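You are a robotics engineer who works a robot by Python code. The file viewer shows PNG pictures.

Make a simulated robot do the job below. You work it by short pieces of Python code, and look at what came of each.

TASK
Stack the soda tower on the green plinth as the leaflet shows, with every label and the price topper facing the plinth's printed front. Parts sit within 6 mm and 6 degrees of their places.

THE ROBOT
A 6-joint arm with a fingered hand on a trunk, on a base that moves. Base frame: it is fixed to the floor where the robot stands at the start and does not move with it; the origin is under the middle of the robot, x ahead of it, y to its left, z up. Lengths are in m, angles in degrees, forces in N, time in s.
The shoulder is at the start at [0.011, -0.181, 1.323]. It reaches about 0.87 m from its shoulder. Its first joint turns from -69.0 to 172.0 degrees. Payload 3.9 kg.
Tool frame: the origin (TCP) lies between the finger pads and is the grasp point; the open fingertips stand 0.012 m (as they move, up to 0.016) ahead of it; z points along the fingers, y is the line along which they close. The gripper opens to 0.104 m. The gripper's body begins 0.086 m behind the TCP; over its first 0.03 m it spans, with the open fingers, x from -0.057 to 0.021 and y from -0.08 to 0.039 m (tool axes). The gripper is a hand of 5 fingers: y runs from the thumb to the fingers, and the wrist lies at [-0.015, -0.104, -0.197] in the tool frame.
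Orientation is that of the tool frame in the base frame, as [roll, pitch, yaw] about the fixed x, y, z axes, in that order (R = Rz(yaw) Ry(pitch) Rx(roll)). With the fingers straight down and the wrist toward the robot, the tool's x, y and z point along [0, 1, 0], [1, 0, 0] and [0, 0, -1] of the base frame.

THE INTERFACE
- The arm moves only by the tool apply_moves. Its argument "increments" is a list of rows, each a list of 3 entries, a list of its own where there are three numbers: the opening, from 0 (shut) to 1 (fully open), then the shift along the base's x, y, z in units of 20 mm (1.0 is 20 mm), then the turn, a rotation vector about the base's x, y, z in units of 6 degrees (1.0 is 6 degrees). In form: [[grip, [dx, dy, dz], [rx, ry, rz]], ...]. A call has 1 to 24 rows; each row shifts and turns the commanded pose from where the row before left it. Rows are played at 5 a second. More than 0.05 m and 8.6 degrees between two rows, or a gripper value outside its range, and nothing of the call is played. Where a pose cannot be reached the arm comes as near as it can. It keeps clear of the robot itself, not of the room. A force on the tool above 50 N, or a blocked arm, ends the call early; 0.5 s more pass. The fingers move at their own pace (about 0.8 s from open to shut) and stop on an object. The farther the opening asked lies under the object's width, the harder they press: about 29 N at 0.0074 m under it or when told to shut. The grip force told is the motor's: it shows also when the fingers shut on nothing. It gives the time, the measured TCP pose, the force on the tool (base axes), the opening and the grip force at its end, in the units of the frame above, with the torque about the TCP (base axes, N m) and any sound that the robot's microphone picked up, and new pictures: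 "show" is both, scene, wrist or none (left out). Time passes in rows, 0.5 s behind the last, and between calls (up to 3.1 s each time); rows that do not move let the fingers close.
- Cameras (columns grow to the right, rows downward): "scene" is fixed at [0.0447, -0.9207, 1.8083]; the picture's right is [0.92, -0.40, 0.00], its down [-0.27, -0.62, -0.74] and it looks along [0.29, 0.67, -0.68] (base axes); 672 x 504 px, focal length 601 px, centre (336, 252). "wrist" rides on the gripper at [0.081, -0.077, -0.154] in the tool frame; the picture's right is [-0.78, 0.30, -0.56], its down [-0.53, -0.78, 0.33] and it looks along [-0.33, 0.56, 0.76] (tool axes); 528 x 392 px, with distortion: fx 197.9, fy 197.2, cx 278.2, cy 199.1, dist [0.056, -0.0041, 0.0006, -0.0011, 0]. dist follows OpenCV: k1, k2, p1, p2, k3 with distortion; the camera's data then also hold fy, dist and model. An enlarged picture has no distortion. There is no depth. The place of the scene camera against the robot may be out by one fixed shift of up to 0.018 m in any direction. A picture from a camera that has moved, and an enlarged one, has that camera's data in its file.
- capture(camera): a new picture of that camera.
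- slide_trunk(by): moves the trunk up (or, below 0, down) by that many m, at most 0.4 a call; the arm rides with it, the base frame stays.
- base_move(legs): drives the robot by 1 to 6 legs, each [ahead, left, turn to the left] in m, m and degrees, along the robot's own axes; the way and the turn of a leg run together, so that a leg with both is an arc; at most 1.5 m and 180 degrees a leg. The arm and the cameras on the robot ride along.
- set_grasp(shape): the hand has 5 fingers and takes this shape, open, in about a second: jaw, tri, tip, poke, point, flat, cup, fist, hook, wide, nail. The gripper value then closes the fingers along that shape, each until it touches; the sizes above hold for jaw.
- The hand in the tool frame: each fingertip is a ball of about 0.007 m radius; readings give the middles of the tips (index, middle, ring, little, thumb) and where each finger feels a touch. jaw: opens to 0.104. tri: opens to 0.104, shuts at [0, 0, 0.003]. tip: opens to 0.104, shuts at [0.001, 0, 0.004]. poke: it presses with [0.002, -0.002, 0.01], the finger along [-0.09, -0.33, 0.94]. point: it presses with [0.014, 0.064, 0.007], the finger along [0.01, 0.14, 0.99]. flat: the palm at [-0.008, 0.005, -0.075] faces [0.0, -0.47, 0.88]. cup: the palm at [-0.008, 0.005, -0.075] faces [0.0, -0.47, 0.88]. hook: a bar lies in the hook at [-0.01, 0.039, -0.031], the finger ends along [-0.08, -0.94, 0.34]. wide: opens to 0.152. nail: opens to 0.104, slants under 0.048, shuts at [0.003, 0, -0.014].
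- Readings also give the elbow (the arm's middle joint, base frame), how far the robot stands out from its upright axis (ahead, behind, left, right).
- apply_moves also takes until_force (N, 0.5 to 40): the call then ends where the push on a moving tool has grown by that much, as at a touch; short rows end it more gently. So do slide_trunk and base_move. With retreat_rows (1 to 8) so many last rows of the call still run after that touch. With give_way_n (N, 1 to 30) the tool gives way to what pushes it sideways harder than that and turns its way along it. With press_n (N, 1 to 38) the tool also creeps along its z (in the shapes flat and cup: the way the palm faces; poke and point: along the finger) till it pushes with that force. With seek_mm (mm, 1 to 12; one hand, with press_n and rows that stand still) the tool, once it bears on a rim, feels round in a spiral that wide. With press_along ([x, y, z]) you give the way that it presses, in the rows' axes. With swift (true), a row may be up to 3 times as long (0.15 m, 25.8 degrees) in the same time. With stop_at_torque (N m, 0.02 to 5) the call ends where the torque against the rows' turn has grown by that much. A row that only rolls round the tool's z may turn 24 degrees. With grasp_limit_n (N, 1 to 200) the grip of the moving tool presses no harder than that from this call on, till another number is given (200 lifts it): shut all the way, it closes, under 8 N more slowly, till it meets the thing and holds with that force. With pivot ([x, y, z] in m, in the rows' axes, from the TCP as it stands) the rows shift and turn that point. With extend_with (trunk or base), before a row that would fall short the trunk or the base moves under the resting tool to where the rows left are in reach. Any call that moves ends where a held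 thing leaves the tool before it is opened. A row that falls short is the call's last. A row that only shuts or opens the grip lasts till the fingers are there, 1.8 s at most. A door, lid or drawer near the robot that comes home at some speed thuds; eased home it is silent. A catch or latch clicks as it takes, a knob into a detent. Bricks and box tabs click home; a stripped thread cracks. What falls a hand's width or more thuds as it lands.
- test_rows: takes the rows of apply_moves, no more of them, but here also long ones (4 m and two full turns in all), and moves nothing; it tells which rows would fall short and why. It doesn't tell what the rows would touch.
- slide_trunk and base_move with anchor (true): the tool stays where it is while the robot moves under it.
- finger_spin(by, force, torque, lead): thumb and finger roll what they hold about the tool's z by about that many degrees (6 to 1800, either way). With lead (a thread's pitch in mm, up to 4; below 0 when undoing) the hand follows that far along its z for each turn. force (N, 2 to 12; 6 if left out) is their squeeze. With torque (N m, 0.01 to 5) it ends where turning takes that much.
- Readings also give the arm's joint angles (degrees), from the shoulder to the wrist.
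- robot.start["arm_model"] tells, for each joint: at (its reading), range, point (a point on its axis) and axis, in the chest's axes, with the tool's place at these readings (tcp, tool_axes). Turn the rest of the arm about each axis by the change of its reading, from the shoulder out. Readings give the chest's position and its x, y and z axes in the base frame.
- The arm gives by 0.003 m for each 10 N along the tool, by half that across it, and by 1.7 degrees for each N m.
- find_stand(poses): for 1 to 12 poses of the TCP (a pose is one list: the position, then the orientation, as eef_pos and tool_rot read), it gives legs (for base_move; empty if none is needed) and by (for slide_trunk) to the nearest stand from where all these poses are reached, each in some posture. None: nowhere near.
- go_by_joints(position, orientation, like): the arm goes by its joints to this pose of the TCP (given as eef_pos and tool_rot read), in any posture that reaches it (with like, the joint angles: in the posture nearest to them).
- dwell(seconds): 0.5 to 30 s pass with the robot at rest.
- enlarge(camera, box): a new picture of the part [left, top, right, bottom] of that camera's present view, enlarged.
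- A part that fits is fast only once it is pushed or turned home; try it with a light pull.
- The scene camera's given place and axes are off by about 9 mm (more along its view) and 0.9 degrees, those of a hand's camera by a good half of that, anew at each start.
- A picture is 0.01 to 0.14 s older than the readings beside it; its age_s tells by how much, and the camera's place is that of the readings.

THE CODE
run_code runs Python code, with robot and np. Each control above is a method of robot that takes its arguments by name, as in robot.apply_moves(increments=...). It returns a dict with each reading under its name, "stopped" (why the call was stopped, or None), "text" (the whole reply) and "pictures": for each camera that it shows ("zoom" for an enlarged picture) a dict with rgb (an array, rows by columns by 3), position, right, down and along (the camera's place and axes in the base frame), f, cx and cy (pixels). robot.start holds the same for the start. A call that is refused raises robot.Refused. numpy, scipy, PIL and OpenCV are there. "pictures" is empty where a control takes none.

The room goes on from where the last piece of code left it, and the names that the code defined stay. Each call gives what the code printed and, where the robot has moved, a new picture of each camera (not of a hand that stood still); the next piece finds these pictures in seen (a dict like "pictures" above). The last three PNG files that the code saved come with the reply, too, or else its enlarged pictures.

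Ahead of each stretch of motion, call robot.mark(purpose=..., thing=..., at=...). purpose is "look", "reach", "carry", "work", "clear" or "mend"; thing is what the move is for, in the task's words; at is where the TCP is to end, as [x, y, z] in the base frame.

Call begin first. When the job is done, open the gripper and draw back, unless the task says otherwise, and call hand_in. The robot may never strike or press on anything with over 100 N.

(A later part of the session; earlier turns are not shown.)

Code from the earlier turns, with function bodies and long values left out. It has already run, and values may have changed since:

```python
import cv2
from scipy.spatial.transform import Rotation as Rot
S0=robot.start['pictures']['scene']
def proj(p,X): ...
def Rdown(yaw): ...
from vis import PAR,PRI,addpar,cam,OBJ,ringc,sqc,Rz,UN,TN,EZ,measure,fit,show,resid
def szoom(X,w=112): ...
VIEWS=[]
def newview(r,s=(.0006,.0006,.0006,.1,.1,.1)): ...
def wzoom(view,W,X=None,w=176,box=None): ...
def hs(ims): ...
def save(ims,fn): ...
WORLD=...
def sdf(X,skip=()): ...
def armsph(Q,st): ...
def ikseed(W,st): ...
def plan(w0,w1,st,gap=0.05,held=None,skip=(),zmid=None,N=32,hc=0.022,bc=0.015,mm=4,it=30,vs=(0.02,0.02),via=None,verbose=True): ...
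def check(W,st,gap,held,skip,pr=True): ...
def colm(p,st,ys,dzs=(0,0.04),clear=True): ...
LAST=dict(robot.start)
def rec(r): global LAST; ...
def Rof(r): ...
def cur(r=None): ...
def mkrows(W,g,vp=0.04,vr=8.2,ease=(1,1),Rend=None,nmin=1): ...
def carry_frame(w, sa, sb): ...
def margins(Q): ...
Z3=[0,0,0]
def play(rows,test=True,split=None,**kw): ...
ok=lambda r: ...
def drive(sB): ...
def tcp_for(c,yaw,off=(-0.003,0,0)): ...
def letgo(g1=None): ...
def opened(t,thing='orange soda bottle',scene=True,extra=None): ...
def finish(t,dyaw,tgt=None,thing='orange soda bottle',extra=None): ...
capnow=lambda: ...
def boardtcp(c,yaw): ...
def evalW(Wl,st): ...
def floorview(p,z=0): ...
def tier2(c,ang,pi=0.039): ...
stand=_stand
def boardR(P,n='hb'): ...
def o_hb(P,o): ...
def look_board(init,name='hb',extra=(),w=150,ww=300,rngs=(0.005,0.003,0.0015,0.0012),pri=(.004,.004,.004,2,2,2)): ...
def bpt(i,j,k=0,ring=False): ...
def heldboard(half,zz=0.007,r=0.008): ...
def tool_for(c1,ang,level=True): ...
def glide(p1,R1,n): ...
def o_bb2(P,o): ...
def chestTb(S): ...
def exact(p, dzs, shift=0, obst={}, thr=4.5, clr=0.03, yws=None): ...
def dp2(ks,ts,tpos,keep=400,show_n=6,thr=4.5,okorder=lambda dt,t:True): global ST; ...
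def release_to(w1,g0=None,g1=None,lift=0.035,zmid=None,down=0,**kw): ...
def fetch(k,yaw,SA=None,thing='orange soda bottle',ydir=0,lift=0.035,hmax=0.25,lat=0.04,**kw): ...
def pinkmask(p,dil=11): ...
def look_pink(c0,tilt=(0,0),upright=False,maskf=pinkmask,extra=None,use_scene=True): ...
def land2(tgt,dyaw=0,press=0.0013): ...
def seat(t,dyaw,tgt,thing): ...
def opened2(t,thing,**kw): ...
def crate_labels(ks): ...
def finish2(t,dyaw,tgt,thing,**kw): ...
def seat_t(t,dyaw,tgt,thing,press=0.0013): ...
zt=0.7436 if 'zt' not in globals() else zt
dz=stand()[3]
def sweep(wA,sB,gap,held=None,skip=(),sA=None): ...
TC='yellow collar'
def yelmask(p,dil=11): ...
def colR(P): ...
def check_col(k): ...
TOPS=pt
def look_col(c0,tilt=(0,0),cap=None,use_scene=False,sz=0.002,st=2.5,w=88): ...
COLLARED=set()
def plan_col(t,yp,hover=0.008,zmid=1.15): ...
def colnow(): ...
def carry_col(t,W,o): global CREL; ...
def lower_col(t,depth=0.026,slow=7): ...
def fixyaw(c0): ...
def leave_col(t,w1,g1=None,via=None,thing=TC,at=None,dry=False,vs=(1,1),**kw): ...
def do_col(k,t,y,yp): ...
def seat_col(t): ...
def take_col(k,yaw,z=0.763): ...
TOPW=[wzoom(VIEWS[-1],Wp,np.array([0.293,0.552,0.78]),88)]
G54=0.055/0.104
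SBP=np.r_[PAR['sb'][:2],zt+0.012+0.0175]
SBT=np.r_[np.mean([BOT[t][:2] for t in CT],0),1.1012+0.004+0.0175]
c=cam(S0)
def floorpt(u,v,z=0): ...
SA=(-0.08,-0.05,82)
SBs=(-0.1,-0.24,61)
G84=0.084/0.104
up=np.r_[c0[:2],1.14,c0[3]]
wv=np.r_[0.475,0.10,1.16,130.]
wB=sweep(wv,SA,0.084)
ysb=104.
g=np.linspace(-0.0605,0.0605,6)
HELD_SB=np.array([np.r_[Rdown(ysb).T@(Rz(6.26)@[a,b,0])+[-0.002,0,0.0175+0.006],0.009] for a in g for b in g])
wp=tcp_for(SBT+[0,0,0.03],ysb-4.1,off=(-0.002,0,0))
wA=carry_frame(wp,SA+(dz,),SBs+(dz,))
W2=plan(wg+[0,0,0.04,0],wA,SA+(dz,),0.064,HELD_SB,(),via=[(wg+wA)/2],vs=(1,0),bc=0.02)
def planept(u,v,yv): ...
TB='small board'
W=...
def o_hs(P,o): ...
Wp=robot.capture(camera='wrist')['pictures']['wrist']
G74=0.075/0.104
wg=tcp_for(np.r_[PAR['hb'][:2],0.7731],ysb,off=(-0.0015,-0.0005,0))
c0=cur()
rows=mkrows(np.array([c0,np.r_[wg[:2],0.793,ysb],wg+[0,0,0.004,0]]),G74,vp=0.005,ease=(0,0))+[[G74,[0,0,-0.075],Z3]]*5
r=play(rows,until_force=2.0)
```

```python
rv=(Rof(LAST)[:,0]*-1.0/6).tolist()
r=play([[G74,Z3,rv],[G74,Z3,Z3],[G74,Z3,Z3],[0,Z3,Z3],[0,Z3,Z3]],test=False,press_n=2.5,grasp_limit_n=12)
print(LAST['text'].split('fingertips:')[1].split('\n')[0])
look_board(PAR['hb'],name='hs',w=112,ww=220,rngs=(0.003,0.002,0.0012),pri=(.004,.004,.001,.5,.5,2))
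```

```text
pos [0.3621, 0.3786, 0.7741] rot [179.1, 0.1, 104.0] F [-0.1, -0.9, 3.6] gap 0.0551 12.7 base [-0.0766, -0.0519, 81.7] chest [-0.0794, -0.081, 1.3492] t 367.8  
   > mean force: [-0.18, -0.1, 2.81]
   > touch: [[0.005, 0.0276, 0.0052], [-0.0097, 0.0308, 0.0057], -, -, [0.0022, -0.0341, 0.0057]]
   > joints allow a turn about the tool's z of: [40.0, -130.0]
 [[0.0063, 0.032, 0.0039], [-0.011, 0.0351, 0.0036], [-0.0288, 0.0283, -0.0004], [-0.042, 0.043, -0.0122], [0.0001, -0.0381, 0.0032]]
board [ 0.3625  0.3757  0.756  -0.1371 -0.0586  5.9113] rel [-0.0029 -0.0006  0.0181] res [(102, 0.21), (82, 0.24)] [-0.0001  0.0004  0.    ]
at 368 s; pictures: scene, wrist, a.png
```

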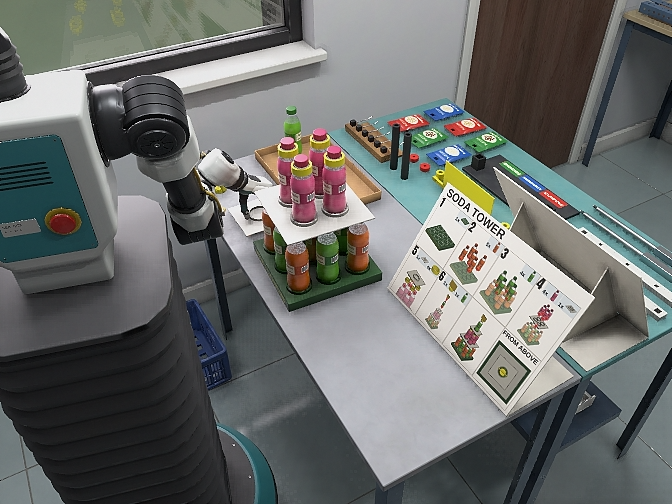

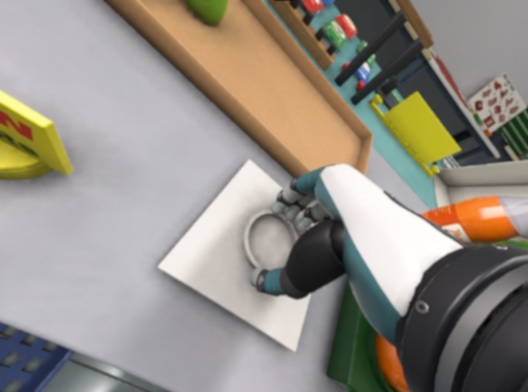

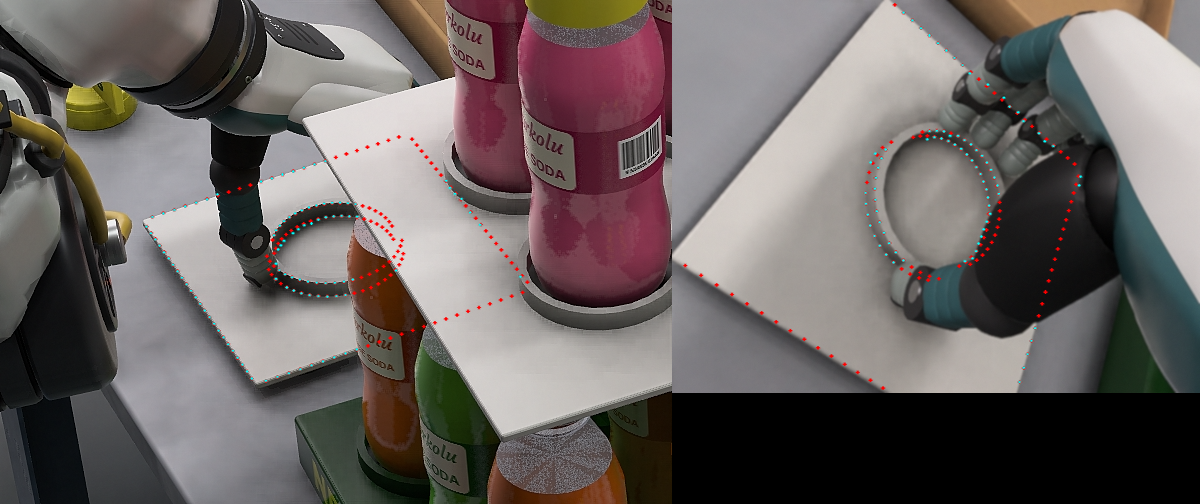

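```python
robot.mark(purpose='carry',thing=TB,at=SBT.tolist())
r=play([[0,[0,0,v],Z3] for v in (0.1,0.2,0.25,0.2)],test=False)
print(LAST['text'].split('fingertips:')[1].split('\n')[0])
look_board(PAR['hb']+[0,0,0.013,0,0,0],name='hs',w=112,ww=220,rngs=(0.005,0.003,0.002,0.0012))
```

```text
pos [0.3625, 0.3789, 0.7876] rot [179.2, 0.1, 104.0] F [0.1, 0.5, -1.0] gap 0.0538 11.6 base [-0.0766, -0.0519, 81.7] chest [-0.0779, -0.08, 1.3495] t 369.0  
   > touch: [[0.0052, 0.0288, 0.0054], [-0.0092, 0.03, 0.0049], -, -, [0.0013, -0.0317, 0.0043]]
   > joints allow a turn about the tool's z of: [50.0, -130.0]
 [[0.0063, 0.032, 0.0039], [-0.0121, 0.035, 0.0036], [-0.0288, 0.0283, -0.0004], [-0.0424, 0.0377, -0.0116], [0.0002, -0.0368, 0.0027]]
board [ 0.3633  0.3769  0.7678 -0.6467 -0.0244  5.1786] rel [-0.0021  0.      0.0198] res [(98, 0.17), (83, 0.26)] [-0.0001 -0.0003 -0.0002]
at 369 s; pictures: scene, wrist, a.png
```

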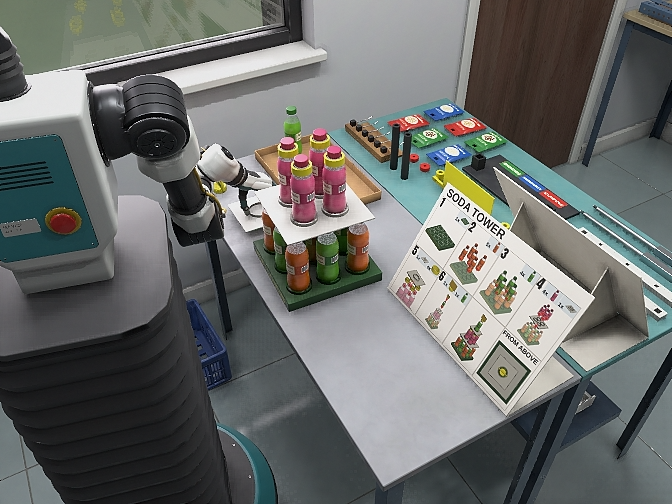

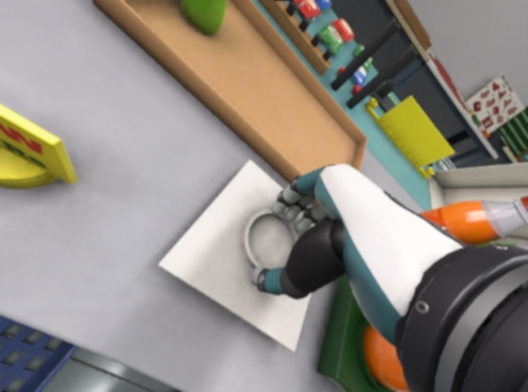

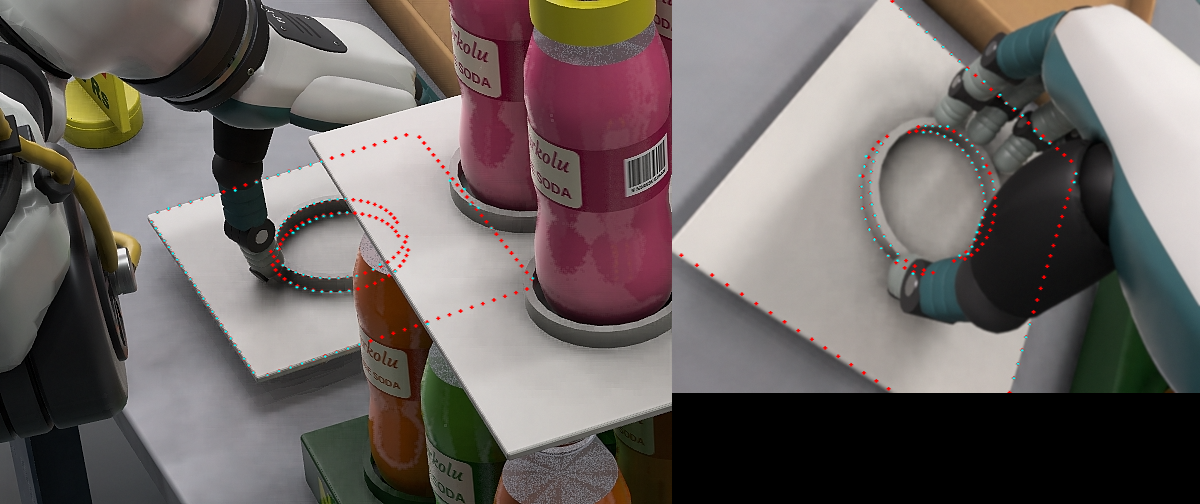

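```python
def brel():
    R=Rof(LAST);return R.T@(PAR['hb'][:3]-LAST['eef_pos']),R.T@boardR(PAR)
def bnow():
    R=Rof(LAST);Rb=R@BREL[1];z=Rb[:,2];rv=np.degrees(np.cross([0,0,1],z));a=np.degrees(np.arctan2(Rb[1,0],Rb[0,0]))
    return np.r_[np.array(LAST['eef_pos'])+R@BREL[0],rv[:2],a]
BREL=brel();HELD_SB=heldboard(0.0685)
TANG=2.1;SBC=np.r_[SBT[:2],1.1052]
yp=cur()[3]+TANG-PAR['hb'][5];wp=np.r_[SBC+[0,0,0.038]-Rdown(yp)@BREL[0],yp]
wA=carry_frame(wp,stand(),SBs+(stand()[3],));print(wp,wA);sweep(wA,SBs,0.064,HELD_SB)
W=plan(cur()+[0,0,0.03,0],wA,stand(),0.064,HELD_SB,(),via=[np.r_[cur()[:2]+[-0.02,0.02],0.98,(cur()[3]+wA[3])/2]],vs=(1,0),bc=0.04);print(W[::4])
e0=Rot.from_matrix(Rof(LAST)@Rdown(cur()[3]).T).as_rotvec()
r=play(mkrows(np.vstack([cur(),W]),0,vp=0.03,Rend=e0))
look_board(bnow(),name='hs',w=112,ww=260,rngs=(0.005,0.003,0.002,0.0012));BREL=brel()
```

```text
[  0.4322   0.1346   1.163  100.9214] [  0.2888   0.4867   1.163  121.6214]
sweep arm/hand/held [0.147 0.048 0.027] base ok True ik [0.] margin 11.0 ends [  0.432   0.135   1.163 100.921]
{'ik': 0.0, 'margin': 10.974, 'arm': 0.066, 'hand': 0.062, 'held': 0.041, 'trunk': 0.067, 'dq': 2.72, 'len': 0.371, 'ztop': 1.163} at (np.int64(96), np.int64(3))
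[[  0.3625   0.3789   0.8176 104.    ]
 [  0.3588   0.3844   0.8608 106.2027]
 [  0.3501   0.3971   0.9039 108.4053]
 [  0.3402   0.4116   0.9471 110.608 ]
 [  0.33     0.4265   0.9903 112.8107]
 [  0.3197   0.4415   1.0334 115.0134]
 [  0.3094   0.4566   1.0766 117.216 ]
 [  0.2991   0.4716   1.1198 119.4187]
 [  0.2888   0.4867   1.163  121.6214]]
pos [0.338, 0.415, 0.9612] rot [178.9, -0.2, 111.5] F [0.5, -0.1, -0.6] gap 0.0272 12.0 base [-0.0766, -0.0519, 81.7] chest [-0.0776, -0.0801, 1.3495] t 371.1 STOP stopped in row 9: the held thing left the tool; the commanded pose is now the measured one
   > joints allow a turn about the tool's z of: [90.0, -170.0]
   > heard: thud
   > stopped in row 9: the held thing left the tool; the commanded pose is now the measured one
board [ 0.3405  0.4171  0.9427 -1.9629  1.4562 10.0448] rel [0.001  0.0027 0.0186] res [(43, 1.19), (39, 1.28)] [ 0.     -0.0006 -0.0005]
at 372 s; pictures: scene, wrist, a.png
```

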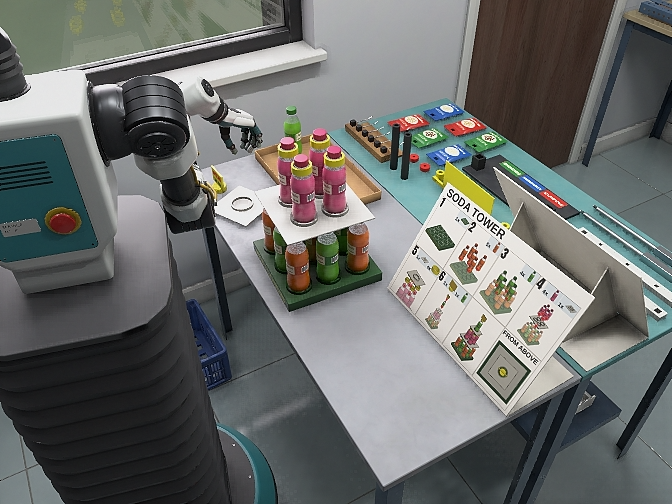

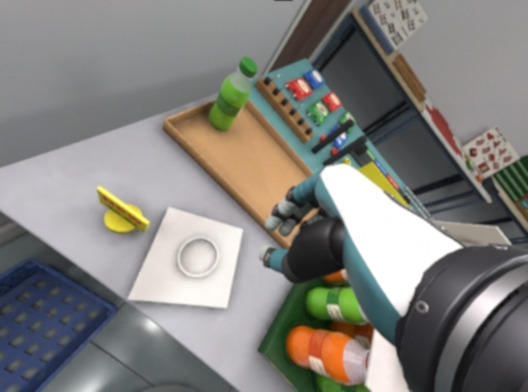

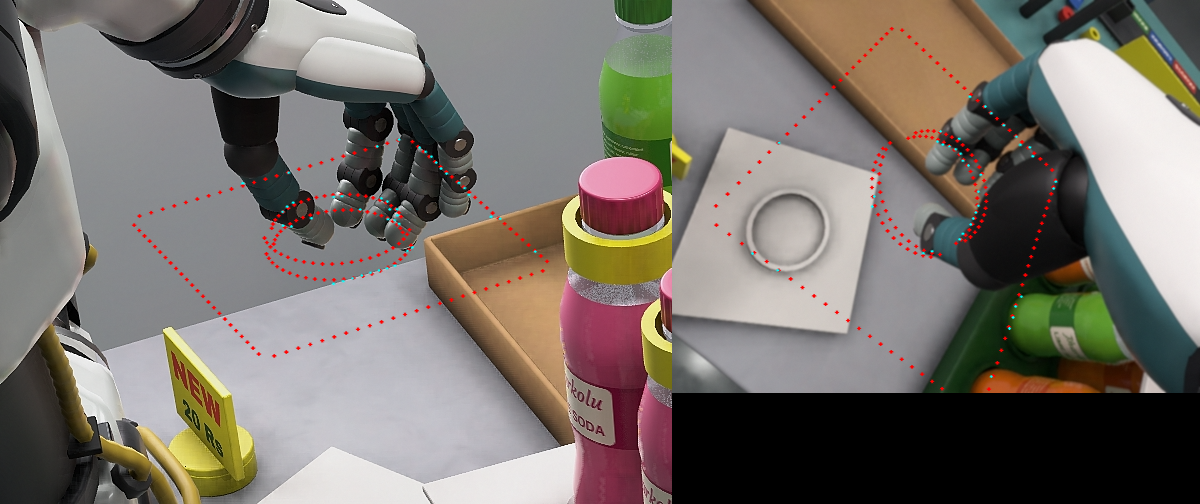

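```python
Wp=robot.capture(camera='wrist')['pictures']['wrist'];newview(LAST,(.001,.001,.001,.15,.15,.15))
pt2=szoom(np.array([0.293,0.552,0.78]));print(np.abs(pt2['rgb'][150:345,290:400].astype(int)-TOPS['rgb'][150:345,290:400]).mean())
s_=szoom(np.array([0.32,0.44,0.755]),112)
w_=wzoom(VIEWS[-1],Wp,None,box=[80,170,280,318])
save(hs([TOPS['rgb'][100:400,200:480],pt2['rgb'][100:400,200:480]]),'b.png');save([s_['rgb'],w_['rgb']],'a.png')
def back(p,u,v,z):
    c=cam(p);d=c['along']+(u-c['cx'])/c['f']*c['right']+(v-c['cy'])/c['f']*c['down'];return c['position']+d*(z-c['position'][2])/d[2]
Wc=dict(Wp);Wc.update(cam='wrist',view=VIEWS[-1][0],tcp=np.array(LAST['eef_pos']))
cs=np.array([back(S0,u,v,zt+0.012) for u,v in [(241,204)]]);print(cs)
```

```text
10.86149184149184
[[0.3277 0.4429 0.7556]]
at 372 s; pictures: b.png, a.png
```

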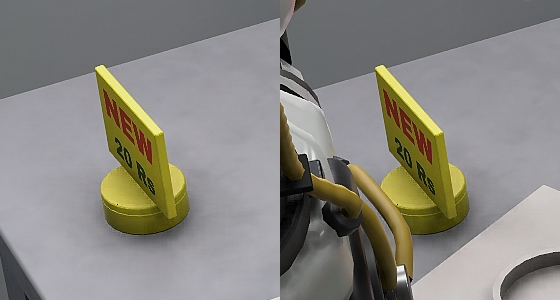

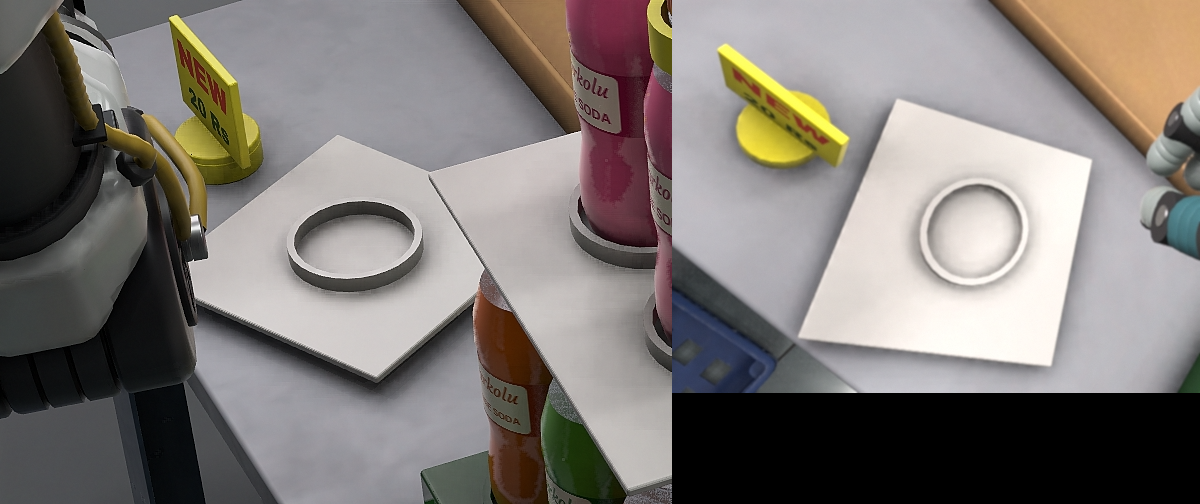

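```python
cs=np.array([back(w_,u,v,zt+0.012) for u,v in [(224,99),(421,159),(381,366),(127,336)]]);print(cs,np.linalg.norm(cs-np.roll(cs,1,0),axis=1))
e=cs[1]-cs[0];a0=np.degrees(np.arctan2(e[1],e[0]))%90;print(cs.mean(0),a0)
look_board([*cs.mean(0)[:2],zt+0.012,0,0,a0],name='hs',w=112,ww=200,rngs=(0.004,0.002,0.0012),pri=(.004,.004,.001,.5,.5,2))
SB0=PAR['hb'].copy()
robot.mark(purpose='mend',thing=TB,at=[SB0[0],SB0[1],0.75])
r=rec(robot.set_grasp(shape='wide'));print(r['text'])
p=szoom(np.array(LAST['eef_pos'])+[0,0,0.04],112);save(p['rgb'],'b.png');HW=p
```

```text
[[0.3476 0.5327 0.7556]
 [0.4256 0.4188 0.7556]
 [0.3121 0.3417 0.7556]
 [0.2355 0.4565 0.7556]] [0.1356 0.138  0.1372 0.138 ]
[0.3302 0.4374 0.7556] 34.40439375395906
board [ 0.3303  0.4377  0.7557 -0.2015 -0.0212 33.8603] rel [ 0.0232 -0.0028  0.2056] res [(151, 0.17), (96, 0.08)] [0.0004 0.0002 0.0002]
clock: 372.8
eef_pos: [0.3376, 0.4159, 0.9606]
tool_rot: [178.9, -0.1, 111.5]
force: [-0.9, -0.4, 0.0]
wrist_torque: [-0.02, -0.02, -0.01]
finger_gap: 0.1457
grip_force: 0.1
shape: wide
fingertips: [[0.0062, 0.0791, -0.0109], [-0.0113, 0.0785, -0.0097], [-0.0277, 0.0787, -0.013], [-0.0467, 0.0718, -0.032], [-0.0013, -0.0811, -0.0133]]
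joint angles: [23.1, 3.3, 0.0, 85.5, -29.3, -87.6, 55.3]
elbow: [0.1471, 0.0852, 1.0583]
trunk travel left (down, up): [-0.453, 0.004]
robot x, y, heading: [-0.0766, -0.0519, 81.7]
stands out: [0.576, 0.318, 0.284, 0.441]
chest position: [-0.0781, -0.0798, 1.3495]
chest axes: [[0.1415, 0.9899, -0.0012], [-0.9899, 0.1415, 0.0023], [0.0024, 0.0009, 1.0]]
at 373 s; pictures: scene, wrist, a.png, b.png
```

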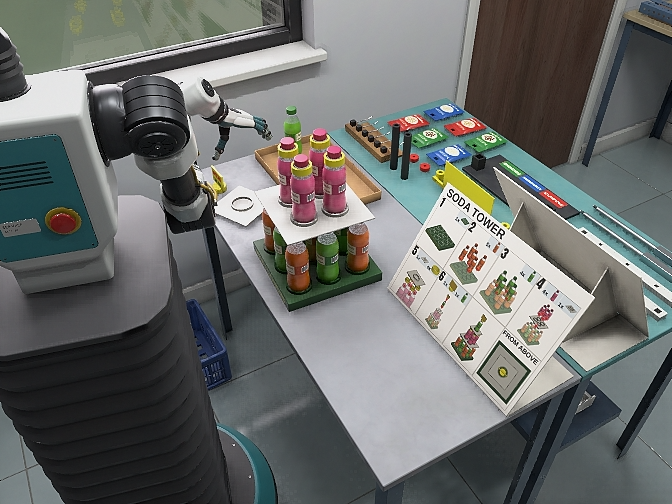

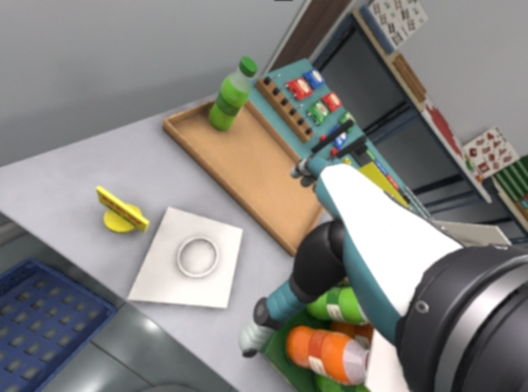

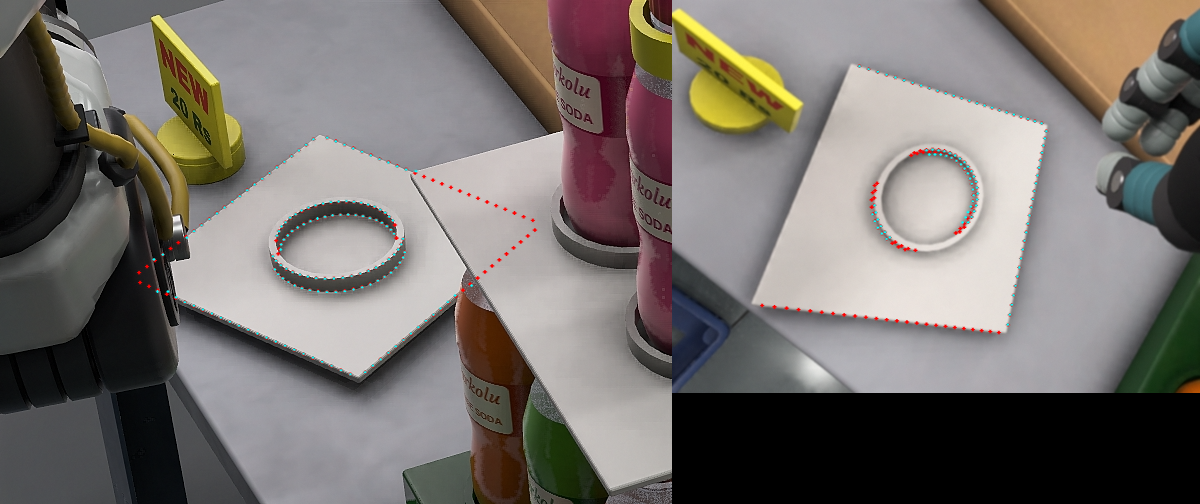

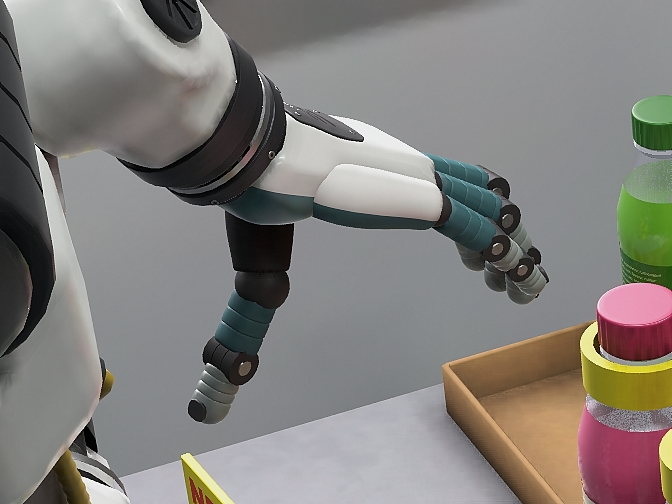

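```python
def backtool(p,u,v,xt,r=None):
    r=r or LAST;c=cam(p);d=c['along']+(u-c['cx'])/c['f']*c['right']+(v-c['cy'])/c['f']*c['down'];R=Rof(r);p0=np.array(r['eef_pos'])-[0,0,0.0055]
    o=R.T@(c['position']-p0);d=R.T@d;return o+d*(xt-o[0])/d[0]
def tooluv(p,X,r=None):
    r=r or LAST;return proj(cam(p),np.array(r['eef_pos'])-[0,0,0.0055]+np.array(X)@Rof(r).T)
tips=np.array(eval(LAST['text'].split('fingertips:')[1].split('\n')[0]))
im=cv2.resize(HW['rgb'],None,fx=2,fy=2,interpolation=cv2.INTER_CUBIC)
for u,v in tooluv(HW,tips): cv2.circle(im,(int(2*u),int(2*v)),3,(255,0,0),-1)
save(hs([im[500:900,320:640],im[330:730,800:1160]]),'a.png')
print('thumb IP disc',backtool(HW,244,369,0.009),'tip',backtool(HW,210,407,-0.001),'MCP',backtool(HW,263,288,0))
print('index MCP',backtool(HW,447,210,0.015),'PIP',backtool(HW,497,250,0.015),'DIP',backtool(HW,522,271,0.014))
```

```text
thumb IP disc [ 0.009  -0.048  -0.0073] tip [-0.001  -0.0737 -0.005 ] MCP [ 0.     -0.0376 -0.0466]
index MCP [ 0.015   0.0716 -0.0306] PIP [0.015  0.0961 0.0006] DIP [0.014  0.108  0.0164]
at 373 s; pictures: a.png
```

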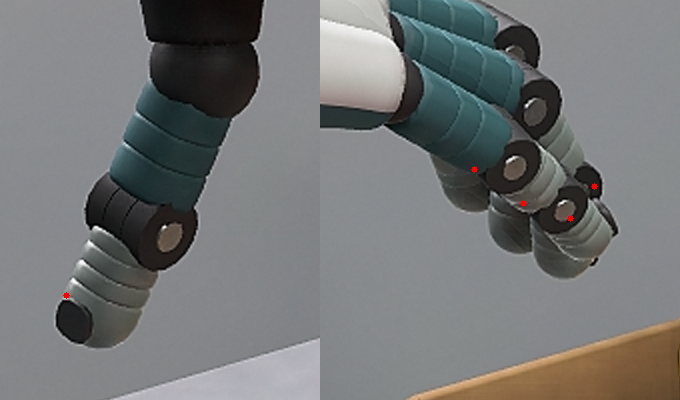

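```python
r=rec(robot.dwell(seconds=0.5));print(r['text'].split('finger_gap')[1].split('joint')[0])
HW=szoom(np.array(LAST['eef_pos'])+[0,0,0.04],112)
tips=np.array(eval(LAST['text'].split('fingertips:')[1].split('\n')[0]))
im=cv2.resize(HW['rgb'],None,fx=2,fy=2,interpolation=cv2.INTER_CUBIC)
for u,v in tooluv(HW,tips): cv2.circle(im,(int(2*u),int(2*v)),3,(255,0,0),-1)
for t in tips[[0,1,2,4]]:
    for a,col in ((0,(0,255,0)),(30,(0,0,255))):
        s=np.sign(t[1]);uv=tooluv(HW,[t,t+0.025*np.array([0,-s*np.sin(np.radians(a)),-np.cos(np.radians(a))])])*2;cv2.line(im,tuple(uv[0].astype(int)),tuple(uv[1].astype(int)),col,1)
save(hs([im[480:900,280:640],im[310:730,800:1200]]),'a.png')
Wp=robot.capture(camera='wrist')['pictures']['wrist'];newview(LAST)
a=wzoom(VIEWS[-1],Wp,None,box=[200,262,332,360]);b=wzoom(VIEWS[-1],Wp,None,box=[260,110,392,208]);save(hs([a['rgb'],b['rgb']]),'b.png')
```

```text
: 0.1513
grip_force: 0.0
shape: wide
fingertips: [[0.0057, 0.0824, -0.0134], [-0.0107, 0.0827, -0.0133], [-0.0284, 0.0835, -0.0172], [-0.0457, 0.0783, -0.0379], [0.0003, -0.0832, -0.0146]]
at 373 s; pictures: scene, wrist, a.png, b.png
```

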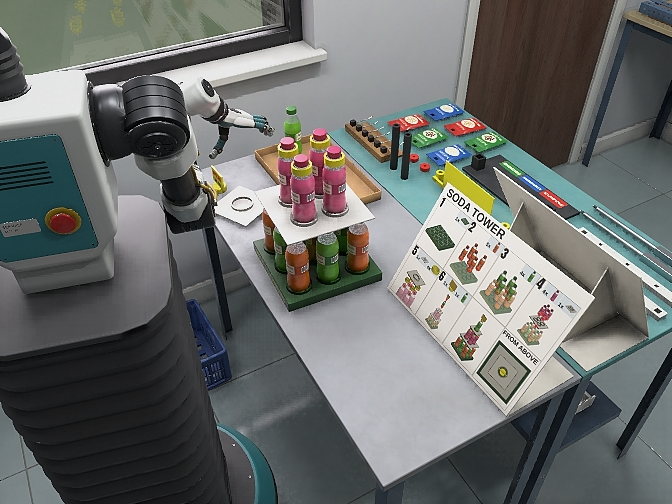

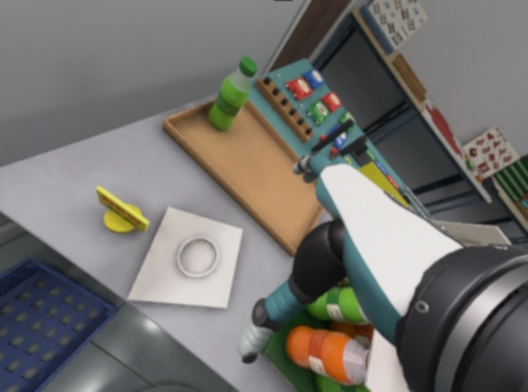

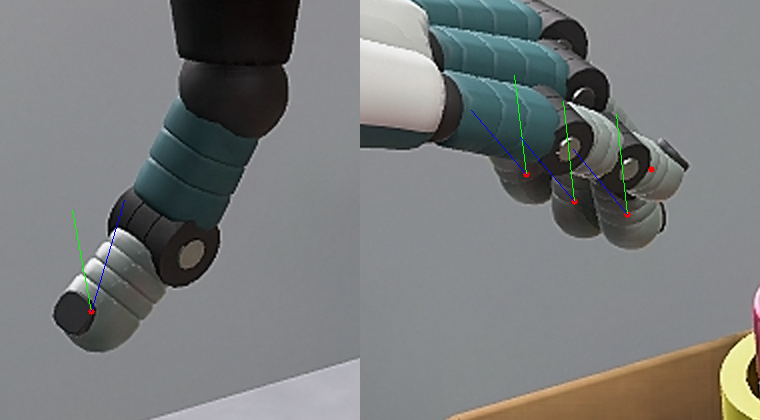

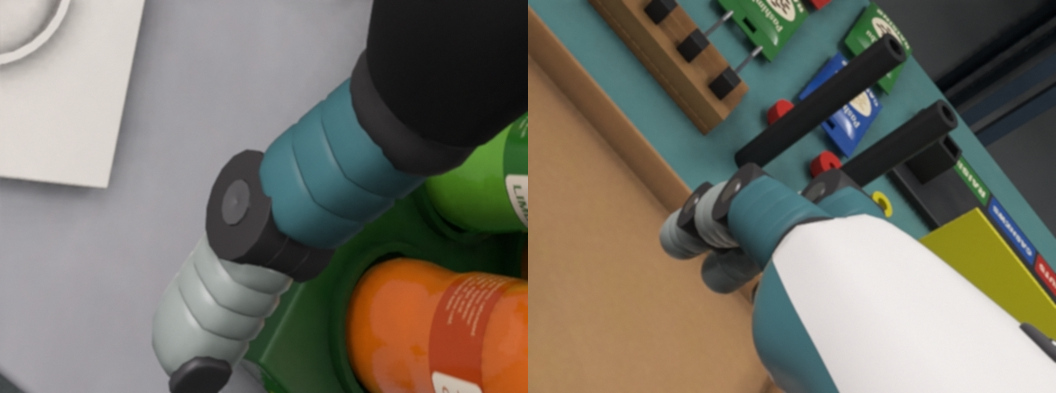

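```python
TILT=[0.,0.]
def Rtilt(): return Rot.from_euler('xy',TILT,degrees=True).as_matrix()
def Rdown(yaw): return Rot.from_euler('xyz',[180,0,yaw],degrees=True).as_matrix()@Rtilt()
def Rdb(y):
    y=np.radians(np.asarray(y,float));R=np.zeros(y.shape+(3,3));R[...,0,0]=np.cos(y);R[...,1,0]=np.sin(y);R[...,0,1]=np.sin(y);R[...,1,1]=-np.cos(y);R[...,2,2]=-1;return R@Rtilt()
TILT[:]=[-6.5,0]
ysb=SB0[5]+90;u=np.array([np.cos(np.radians(SB0[5])),np.sin(np.radians(SB0[5])),0]);R=Rdown(ysb)
print(Rot.from_matrix(R).as_euler('xyz',degrees=True))
fz=zt+0.012+0.0055+0.0076           # finger ball centre, in TCP heights
mid=np.r_[SB0[:2],0]+u*(0.0312-0.0685)/2
pg=mid+R[:,0]*0.002;pg[2]=fz-(R@[0,0.06,0.003])[2];pg[:2]-=(R@[0,0,0.003])[:2]
print('pg',pg,'thumb centre above table',(pg+R@[0,-0.06,0.002])[2]-0.0055-zt)
for dyaw in (0,):
    Wt=np.array([np.r_[pg+[0,0,h],ysb] for h in (0,0.03,0.1,0.2)]);check(Wt,stand(),0.11,None,('table',))
    Q,e=ikseed(Wt,stand());X,r_,tb=armsph(Q,stand());print((sdf(X)-r_).round(3));print(margins(Q).round(1))
rel_b=R.T@(np.r_[SB0[:2],zt+0.012]-pg);print(rel_b)
for yp in (92.1,182.1):
    pp=SBC-Rdown(yp)@rel_b
    for st in [(-0.1,-0.24,61),(-0.1,-0.2,61),(-0.1,-0.2,66),(-0.1,-0.15,60),(-0.1,-0.1,58)]: print(yp,st,colm(pp,st+(dz,),[yp],(0,0.04)).round(1))
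```

```text
[173.5      0.     123.8603]
pg [0.3134 0.4288 0.7649] thumb centre above table 0.007009186203527862
{'ik': 0.0, 'margin': 9.26, 'arm': 0.091, 'hand': 0.06, 'held': 1.0, 'trunk': 0.035, 'dq': 18.483, 'len': 0.2, 'ztop': 0.965} at (np.int64(7), np.int64(5))
[[0.246 0.206 0.153 0.147 0.136 0.125 0.118 0.126 0.091 0.101]
 [0.248 0.209 0.154 0.15  0.14  0.129 0.121 0.13  0.094 0.099]
 [0.25  0.212 0.156 0.156 0.148 0.141 0.138 0.149 0.122 0.112]
 [0.248 0.21  0.158 0.165 0.163 0.17  0.185 0.208 0.179 0.17 ]]
[[ 86.4  23.7 119.2  70.2  97.8  10.5  14.   19.8  36. ]
 [ 84.5  23.4 123.5  64.5 104.5   9.9  17.8  25.5  43.1]
 [ 83.   23.  129.1  52.5 115.3   9.3  24.4  37.5  50.8]
 [ 86.1  22.8 132.5  37.  126.    9.5  30.5  53.   50.3]]
[-0.002   0.0178  0.0114]
92.1 (-0.1, -0.24, 61) [5.3]
92.1 (-0.1, -0.2, 61) [5.9]
92.1 (-0.1, -0.2, 66) [7.]
92.1 (-0.1, -0.15, 60) [6.7]
92.1 (-0.1, -0.1, 58) [5.]
182.1 (-0.1, -0.24, 61) [17.8]
182.1 (-0.1, -0.2, 61) [20.3]
182.1 (-0.1, -0.2, 66) [20.3]
182.1 (-0.1, -0.15, 60) [20.1]
182.1 (-0.1, -0.1, 58) [11.4]
at 373 s; pictures: none, as the robot has not moved
```

```python
TILT[:]=[-6.0,0];R=Rdown(ysb)
pg=mid+R[:,0]*0.002;pg[2]=fz-(R@[0,0.06,0.003])[2];pg[:2]-=(R@[0,0,0.003])[:2]
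GW=0.112/0.152
robot.mark(purpose='mend',thing=TB,at=pg.tolist())
W=np.array([cur(),np.r_[pg[:2],0.84,ysb],np.r_[pg+[0,0,0.025],ysb]]);check(W,stand(),0.13,None,())
r=play(mkrows(W,lambda s:1-(1-GW)*min(1,s*1.6),vp=0.035))
tips=np.array(eval(LAST['text'].split('fingertips:')[1].split('\n')[0]));print(tips)
look_board(SB0,name='hs',w=112,ww=240,rngs=(0.003,0.002,0.0012),pri=(.004,.004,.0003,.05,.05,2))
def tipsworld():
    tips=np.array(eval(LAST['text'].split('fingertips:')[1].split('\n')[0]));Xw=np.array(LAST['eef_pos'])-[0,0,0.0055]+tips@Rof(LAST).T
    return ((Xw-PAR['hb'][:3])@boardR(PAR)*1000).round(1)
print('tips in board frame (mm)\n',tipsworld())
```

```text
{'ik': 0.0, 'margin': 9.578, 'arm': 0.093, 'hand': 0.028, 'held': 1.0, 'trunk': 0.037, 'dq': 25.328, 'len': 0.173, 'ztop': 0.961} at (np.int64(3), np.int64(5))
pos [0.3134, 0.4294, 0.7896] rot [173.7, 0.0, 123.7] F [-0.1, -0.7, -0.1] gap 0.1108 0.0 base [-0.0766, -0.0519, 81.7] chest [-0.0783, -0.0799, 1.3495] t 375.3  
   > joints allow a turn about the tool's z of: [50.0, -120.0]
[[ 0.0056  0.062   0.0013]
 [-0.0107  0.0632  0.0019]
 [-0.0285  0.0648 -0.0014]
 [-0.0428  0.0599 -0.0221]
 [-0.0004 -0.0618 -0.0003]]
board [ 0.3304  0.4378  0.7557 -0.1987 -0.0201 33.9508] rel [-0.0025  0.0149  0.0358] res [(152, 0.19), (125, 0.17)] [0.0005 0.0001 0.0005]
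tips in board frame (mm)
 [[ 43.    7.8  34. ]
 [ 44.2  -8.5  33.5]
 [ 45.3 -26.3  36.9]
 [ 38.1 -40.7  56.9]
 [-80.3   2.4  21.8]]
at 375 s; pictures: scene, wrist, a.png
```

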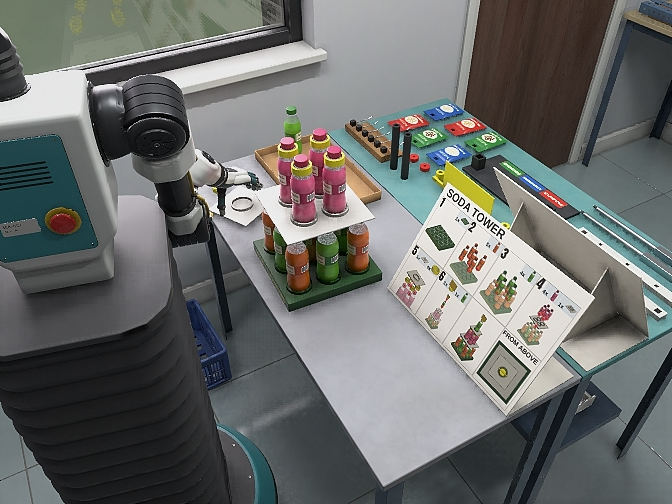

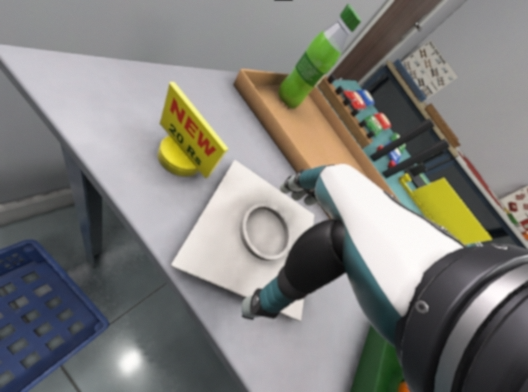

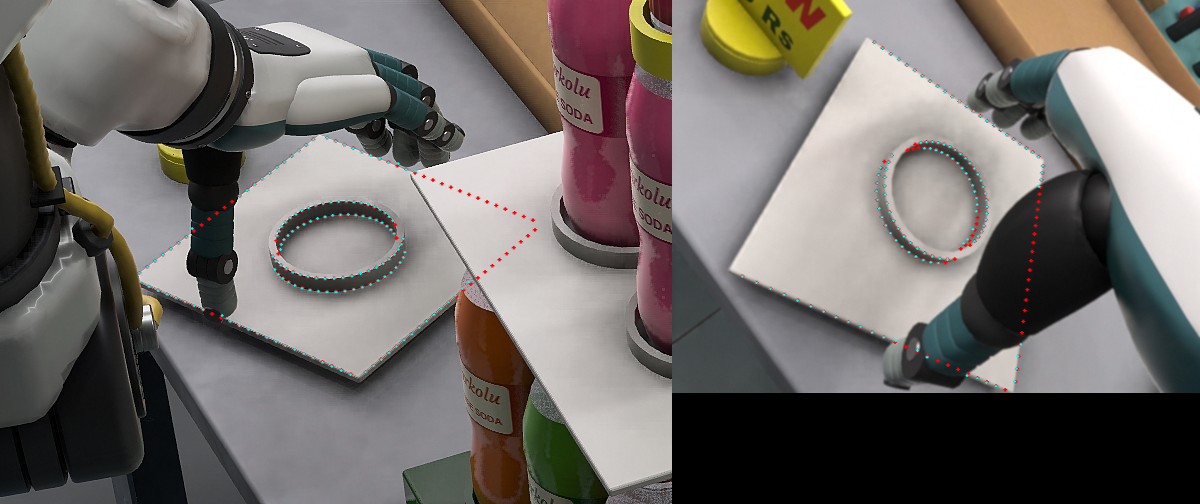

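```python
rows=[[GW,[0.008*u[0],0.008*u[1],-0.27],Z3]]*4+[[GW,[0,0,-0.075],Z3]]*6
r=play(rows,until_force=2.0)
look_board(SB0,name='hs',w=112,ww=240,rngs=(0.003,0.002,0.0012),pri=(.004,.004,.0003,.05,.05,2))
print('tips in board frame (mm)\n',tipsworld())
```

```text
pos [0.3124, 0.4287, 0.7645] rot [173.8, 0.1, 123.7] F [-1.0, 0.4, 0.7] gap 0.1124 0.2 base [-0.0766, -0.0519, 81.7] chest [-0.0782, -0.0799, 1.3495] t 377.7 STOP stopped in row 9: the force on the tool changed by as much as was asked; the commanded pose now lies on the row's line, as far along as the tool got
   > joints allow a turn about the tool's z of: [40.0, -110.0]
   > stopped in row 9: the force on the tool changed by as much as was asked; the commanded pose now lies on the row's line, as far along as the tool got
board [ 0.3304  0.4377  0.7557 -0.1926 -0.0242 34.1068] rel [-0.0024  0.0189  0.0109] res [(133, 0.2), (111, 0.21)] [ 0.0002 -0.0004 -0.0004]
tips in board frame (mm)
 [[ 41.7   8.   10.4]
 [ 43.2  -8.5   8.7]
 [ 44.1 -26.4  11.7]
 [ 36.9 -40.7  31.7]
 [-83.2   3.1  -3.8]]
at 378 s; pictures: scene, wrist, a.png
```

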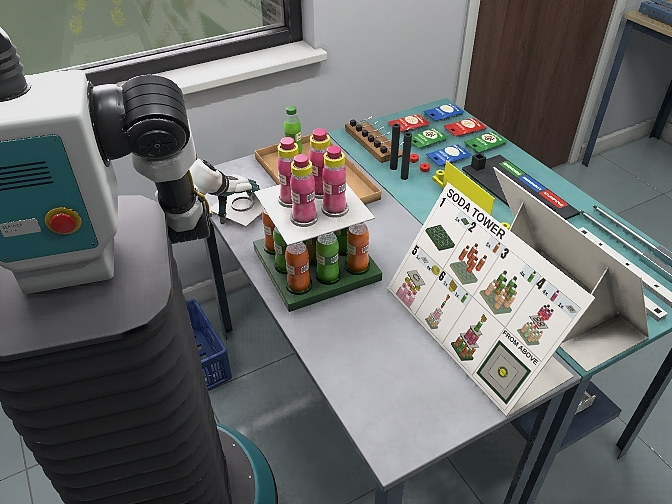

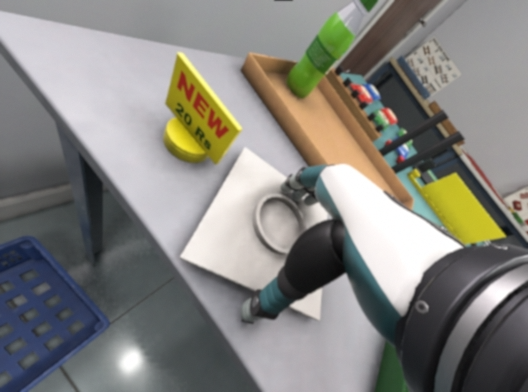

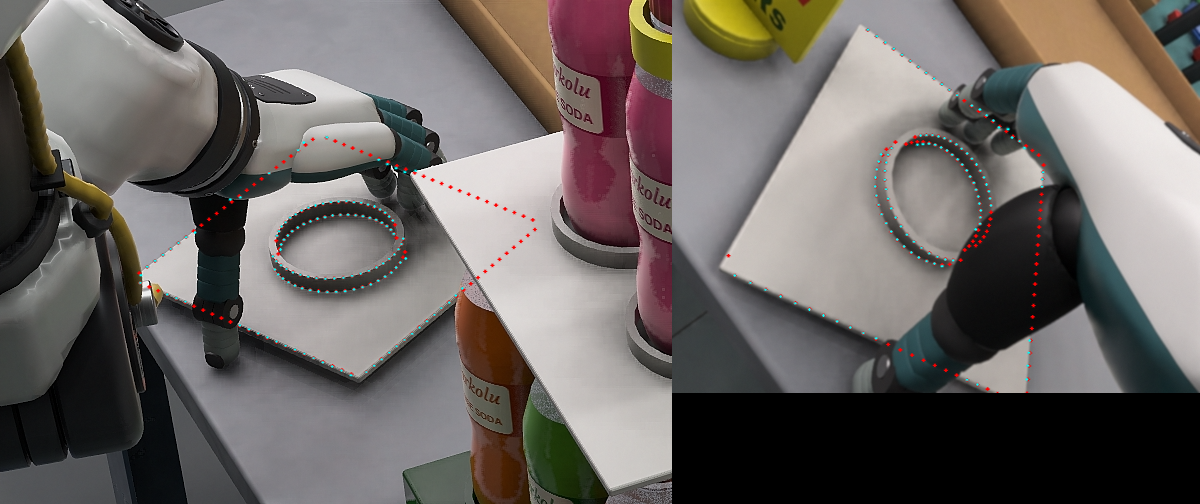

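```python
rv=(Rof(LAST)[:,0]*1.0/6).tolist()
r=play([[GW,[0,0,-0.05],rv],[GW,Z3,Z3],[GW,Z3,Z3],[0,Z3,Z3],[0,Z3,Z3]],test=False,press_n=3.5,grasp_limit_n=8)
look_board(SB0,name='hs',w=112,ww=240,rngs=(0.004,0.002,0.0012),pri=(.004,.004,.001,.5,.5,2))
print('tips in board frame (mm)\n',tipsworld())
```

```text
pos [0.3143, 0.4298, 0.7651] rot [174.0, -0.1, 123.8] F [0.9, 0.3, 4.1] gap 0.1039 0.1 base [-0.0766, -0.0519, 81.7] chest [-0.0789, -0.08, 1.3491] t 379.4  
   > mean force: [-0.26, -0.12, 4.02]
   > touch: [[0.0054, 0.0537, 0.0095], [-0.0101, 0.0644, 0.0105], -, -, [0.0011, -0.0542, -0.0023]]
   > joints allow a turn about the tool's z of: [40.0, -100.0]
board [ 0.33    0.4373  0.7559 -0.1214  0.0532 34.0162] rel [-0.0025  0.0161  0.0109] res [(129, 0.18), (113, 0.21)] [0.0006 0.0006 0.0005]
tips in board frame (mm)
 [[ 37.5   7.4   5. ]
 [ 44.7  -7.9   7.5]
 [ 27.6 -24.9   8.4]
 [ 33.2 -40.6  26.5]
 [-78.2   3.   -4.4]]
at 379 s; pictures: scene, wrist, a.png
```

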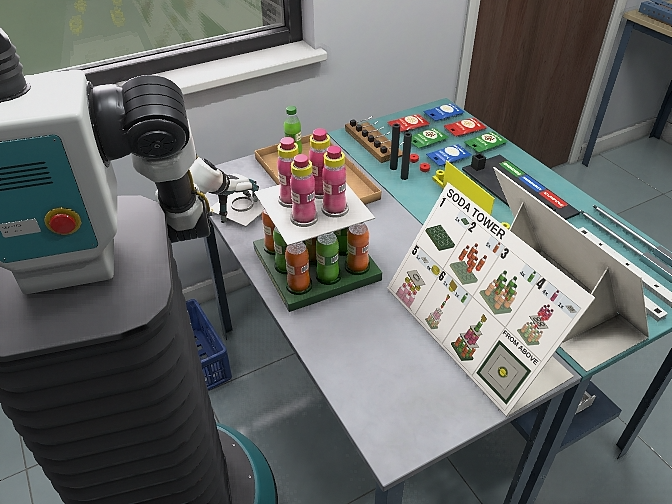

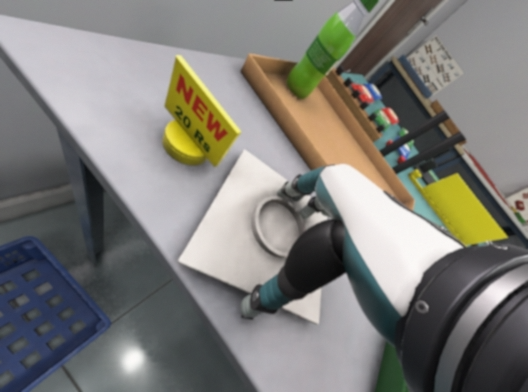

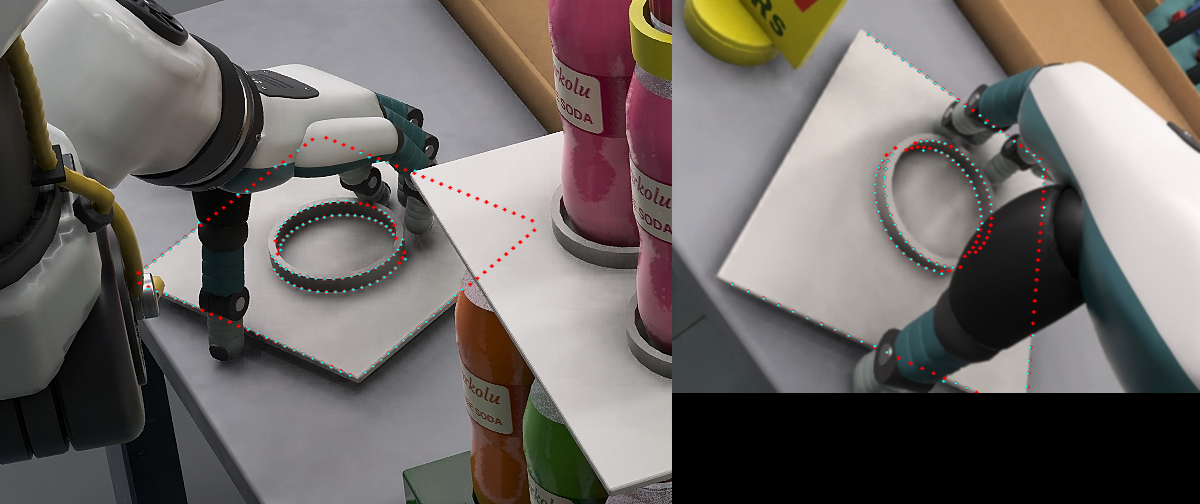

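```python
r=play([[0,Z3,Z3]]*3,test=False,grasp_limit_n=9)
look_board(PAR['hb'],name='hs',w=112,ww=240,rngs=(0.004,0.002,0.0012),pri=(.004,.004,.001,.5,.5,2))
print('tips in board frame (mm)\n',tipsworld())
```

```text
pos [0.3137, 0.4312, 0.7653] rot [173.9, -0.1, 123.7] F [-0.2, -0.3, 5.1] gap 0.0925 8.9 base [-0.0766, -0.0519, 81.7] chest [-0.0792, -0.0803, 1.3491] t 380.6  
   > mean force: [0.64, 0.29, 4.3]
   > touch: [[0.008, 0.0514, 0.009], -, -, -, [0.0015, -0.0541, -0.0026]]
   > joints allow a turn about the tool's z of: [40.0, -100.0]
board [ 0.3288  0.4373  0.7556 -0.0652 -0.05   33.5609] rel [-0.0033  0.0149  0.0113] res [(133, 0.17), (111, 0.2)] [0.0007 0.0001 0.0005]
tips in board frame (mm)
 [[ 33.9  10.    6.2]
 [ 45.2  -7.8   9. ]
 [ 31.1 -24.7   8.7]
 [ 27.2 -39.9  21.6]
 [-76.6   4.1  -3.3]]
at 381 s; pictures: scene, wrist, a.png
```

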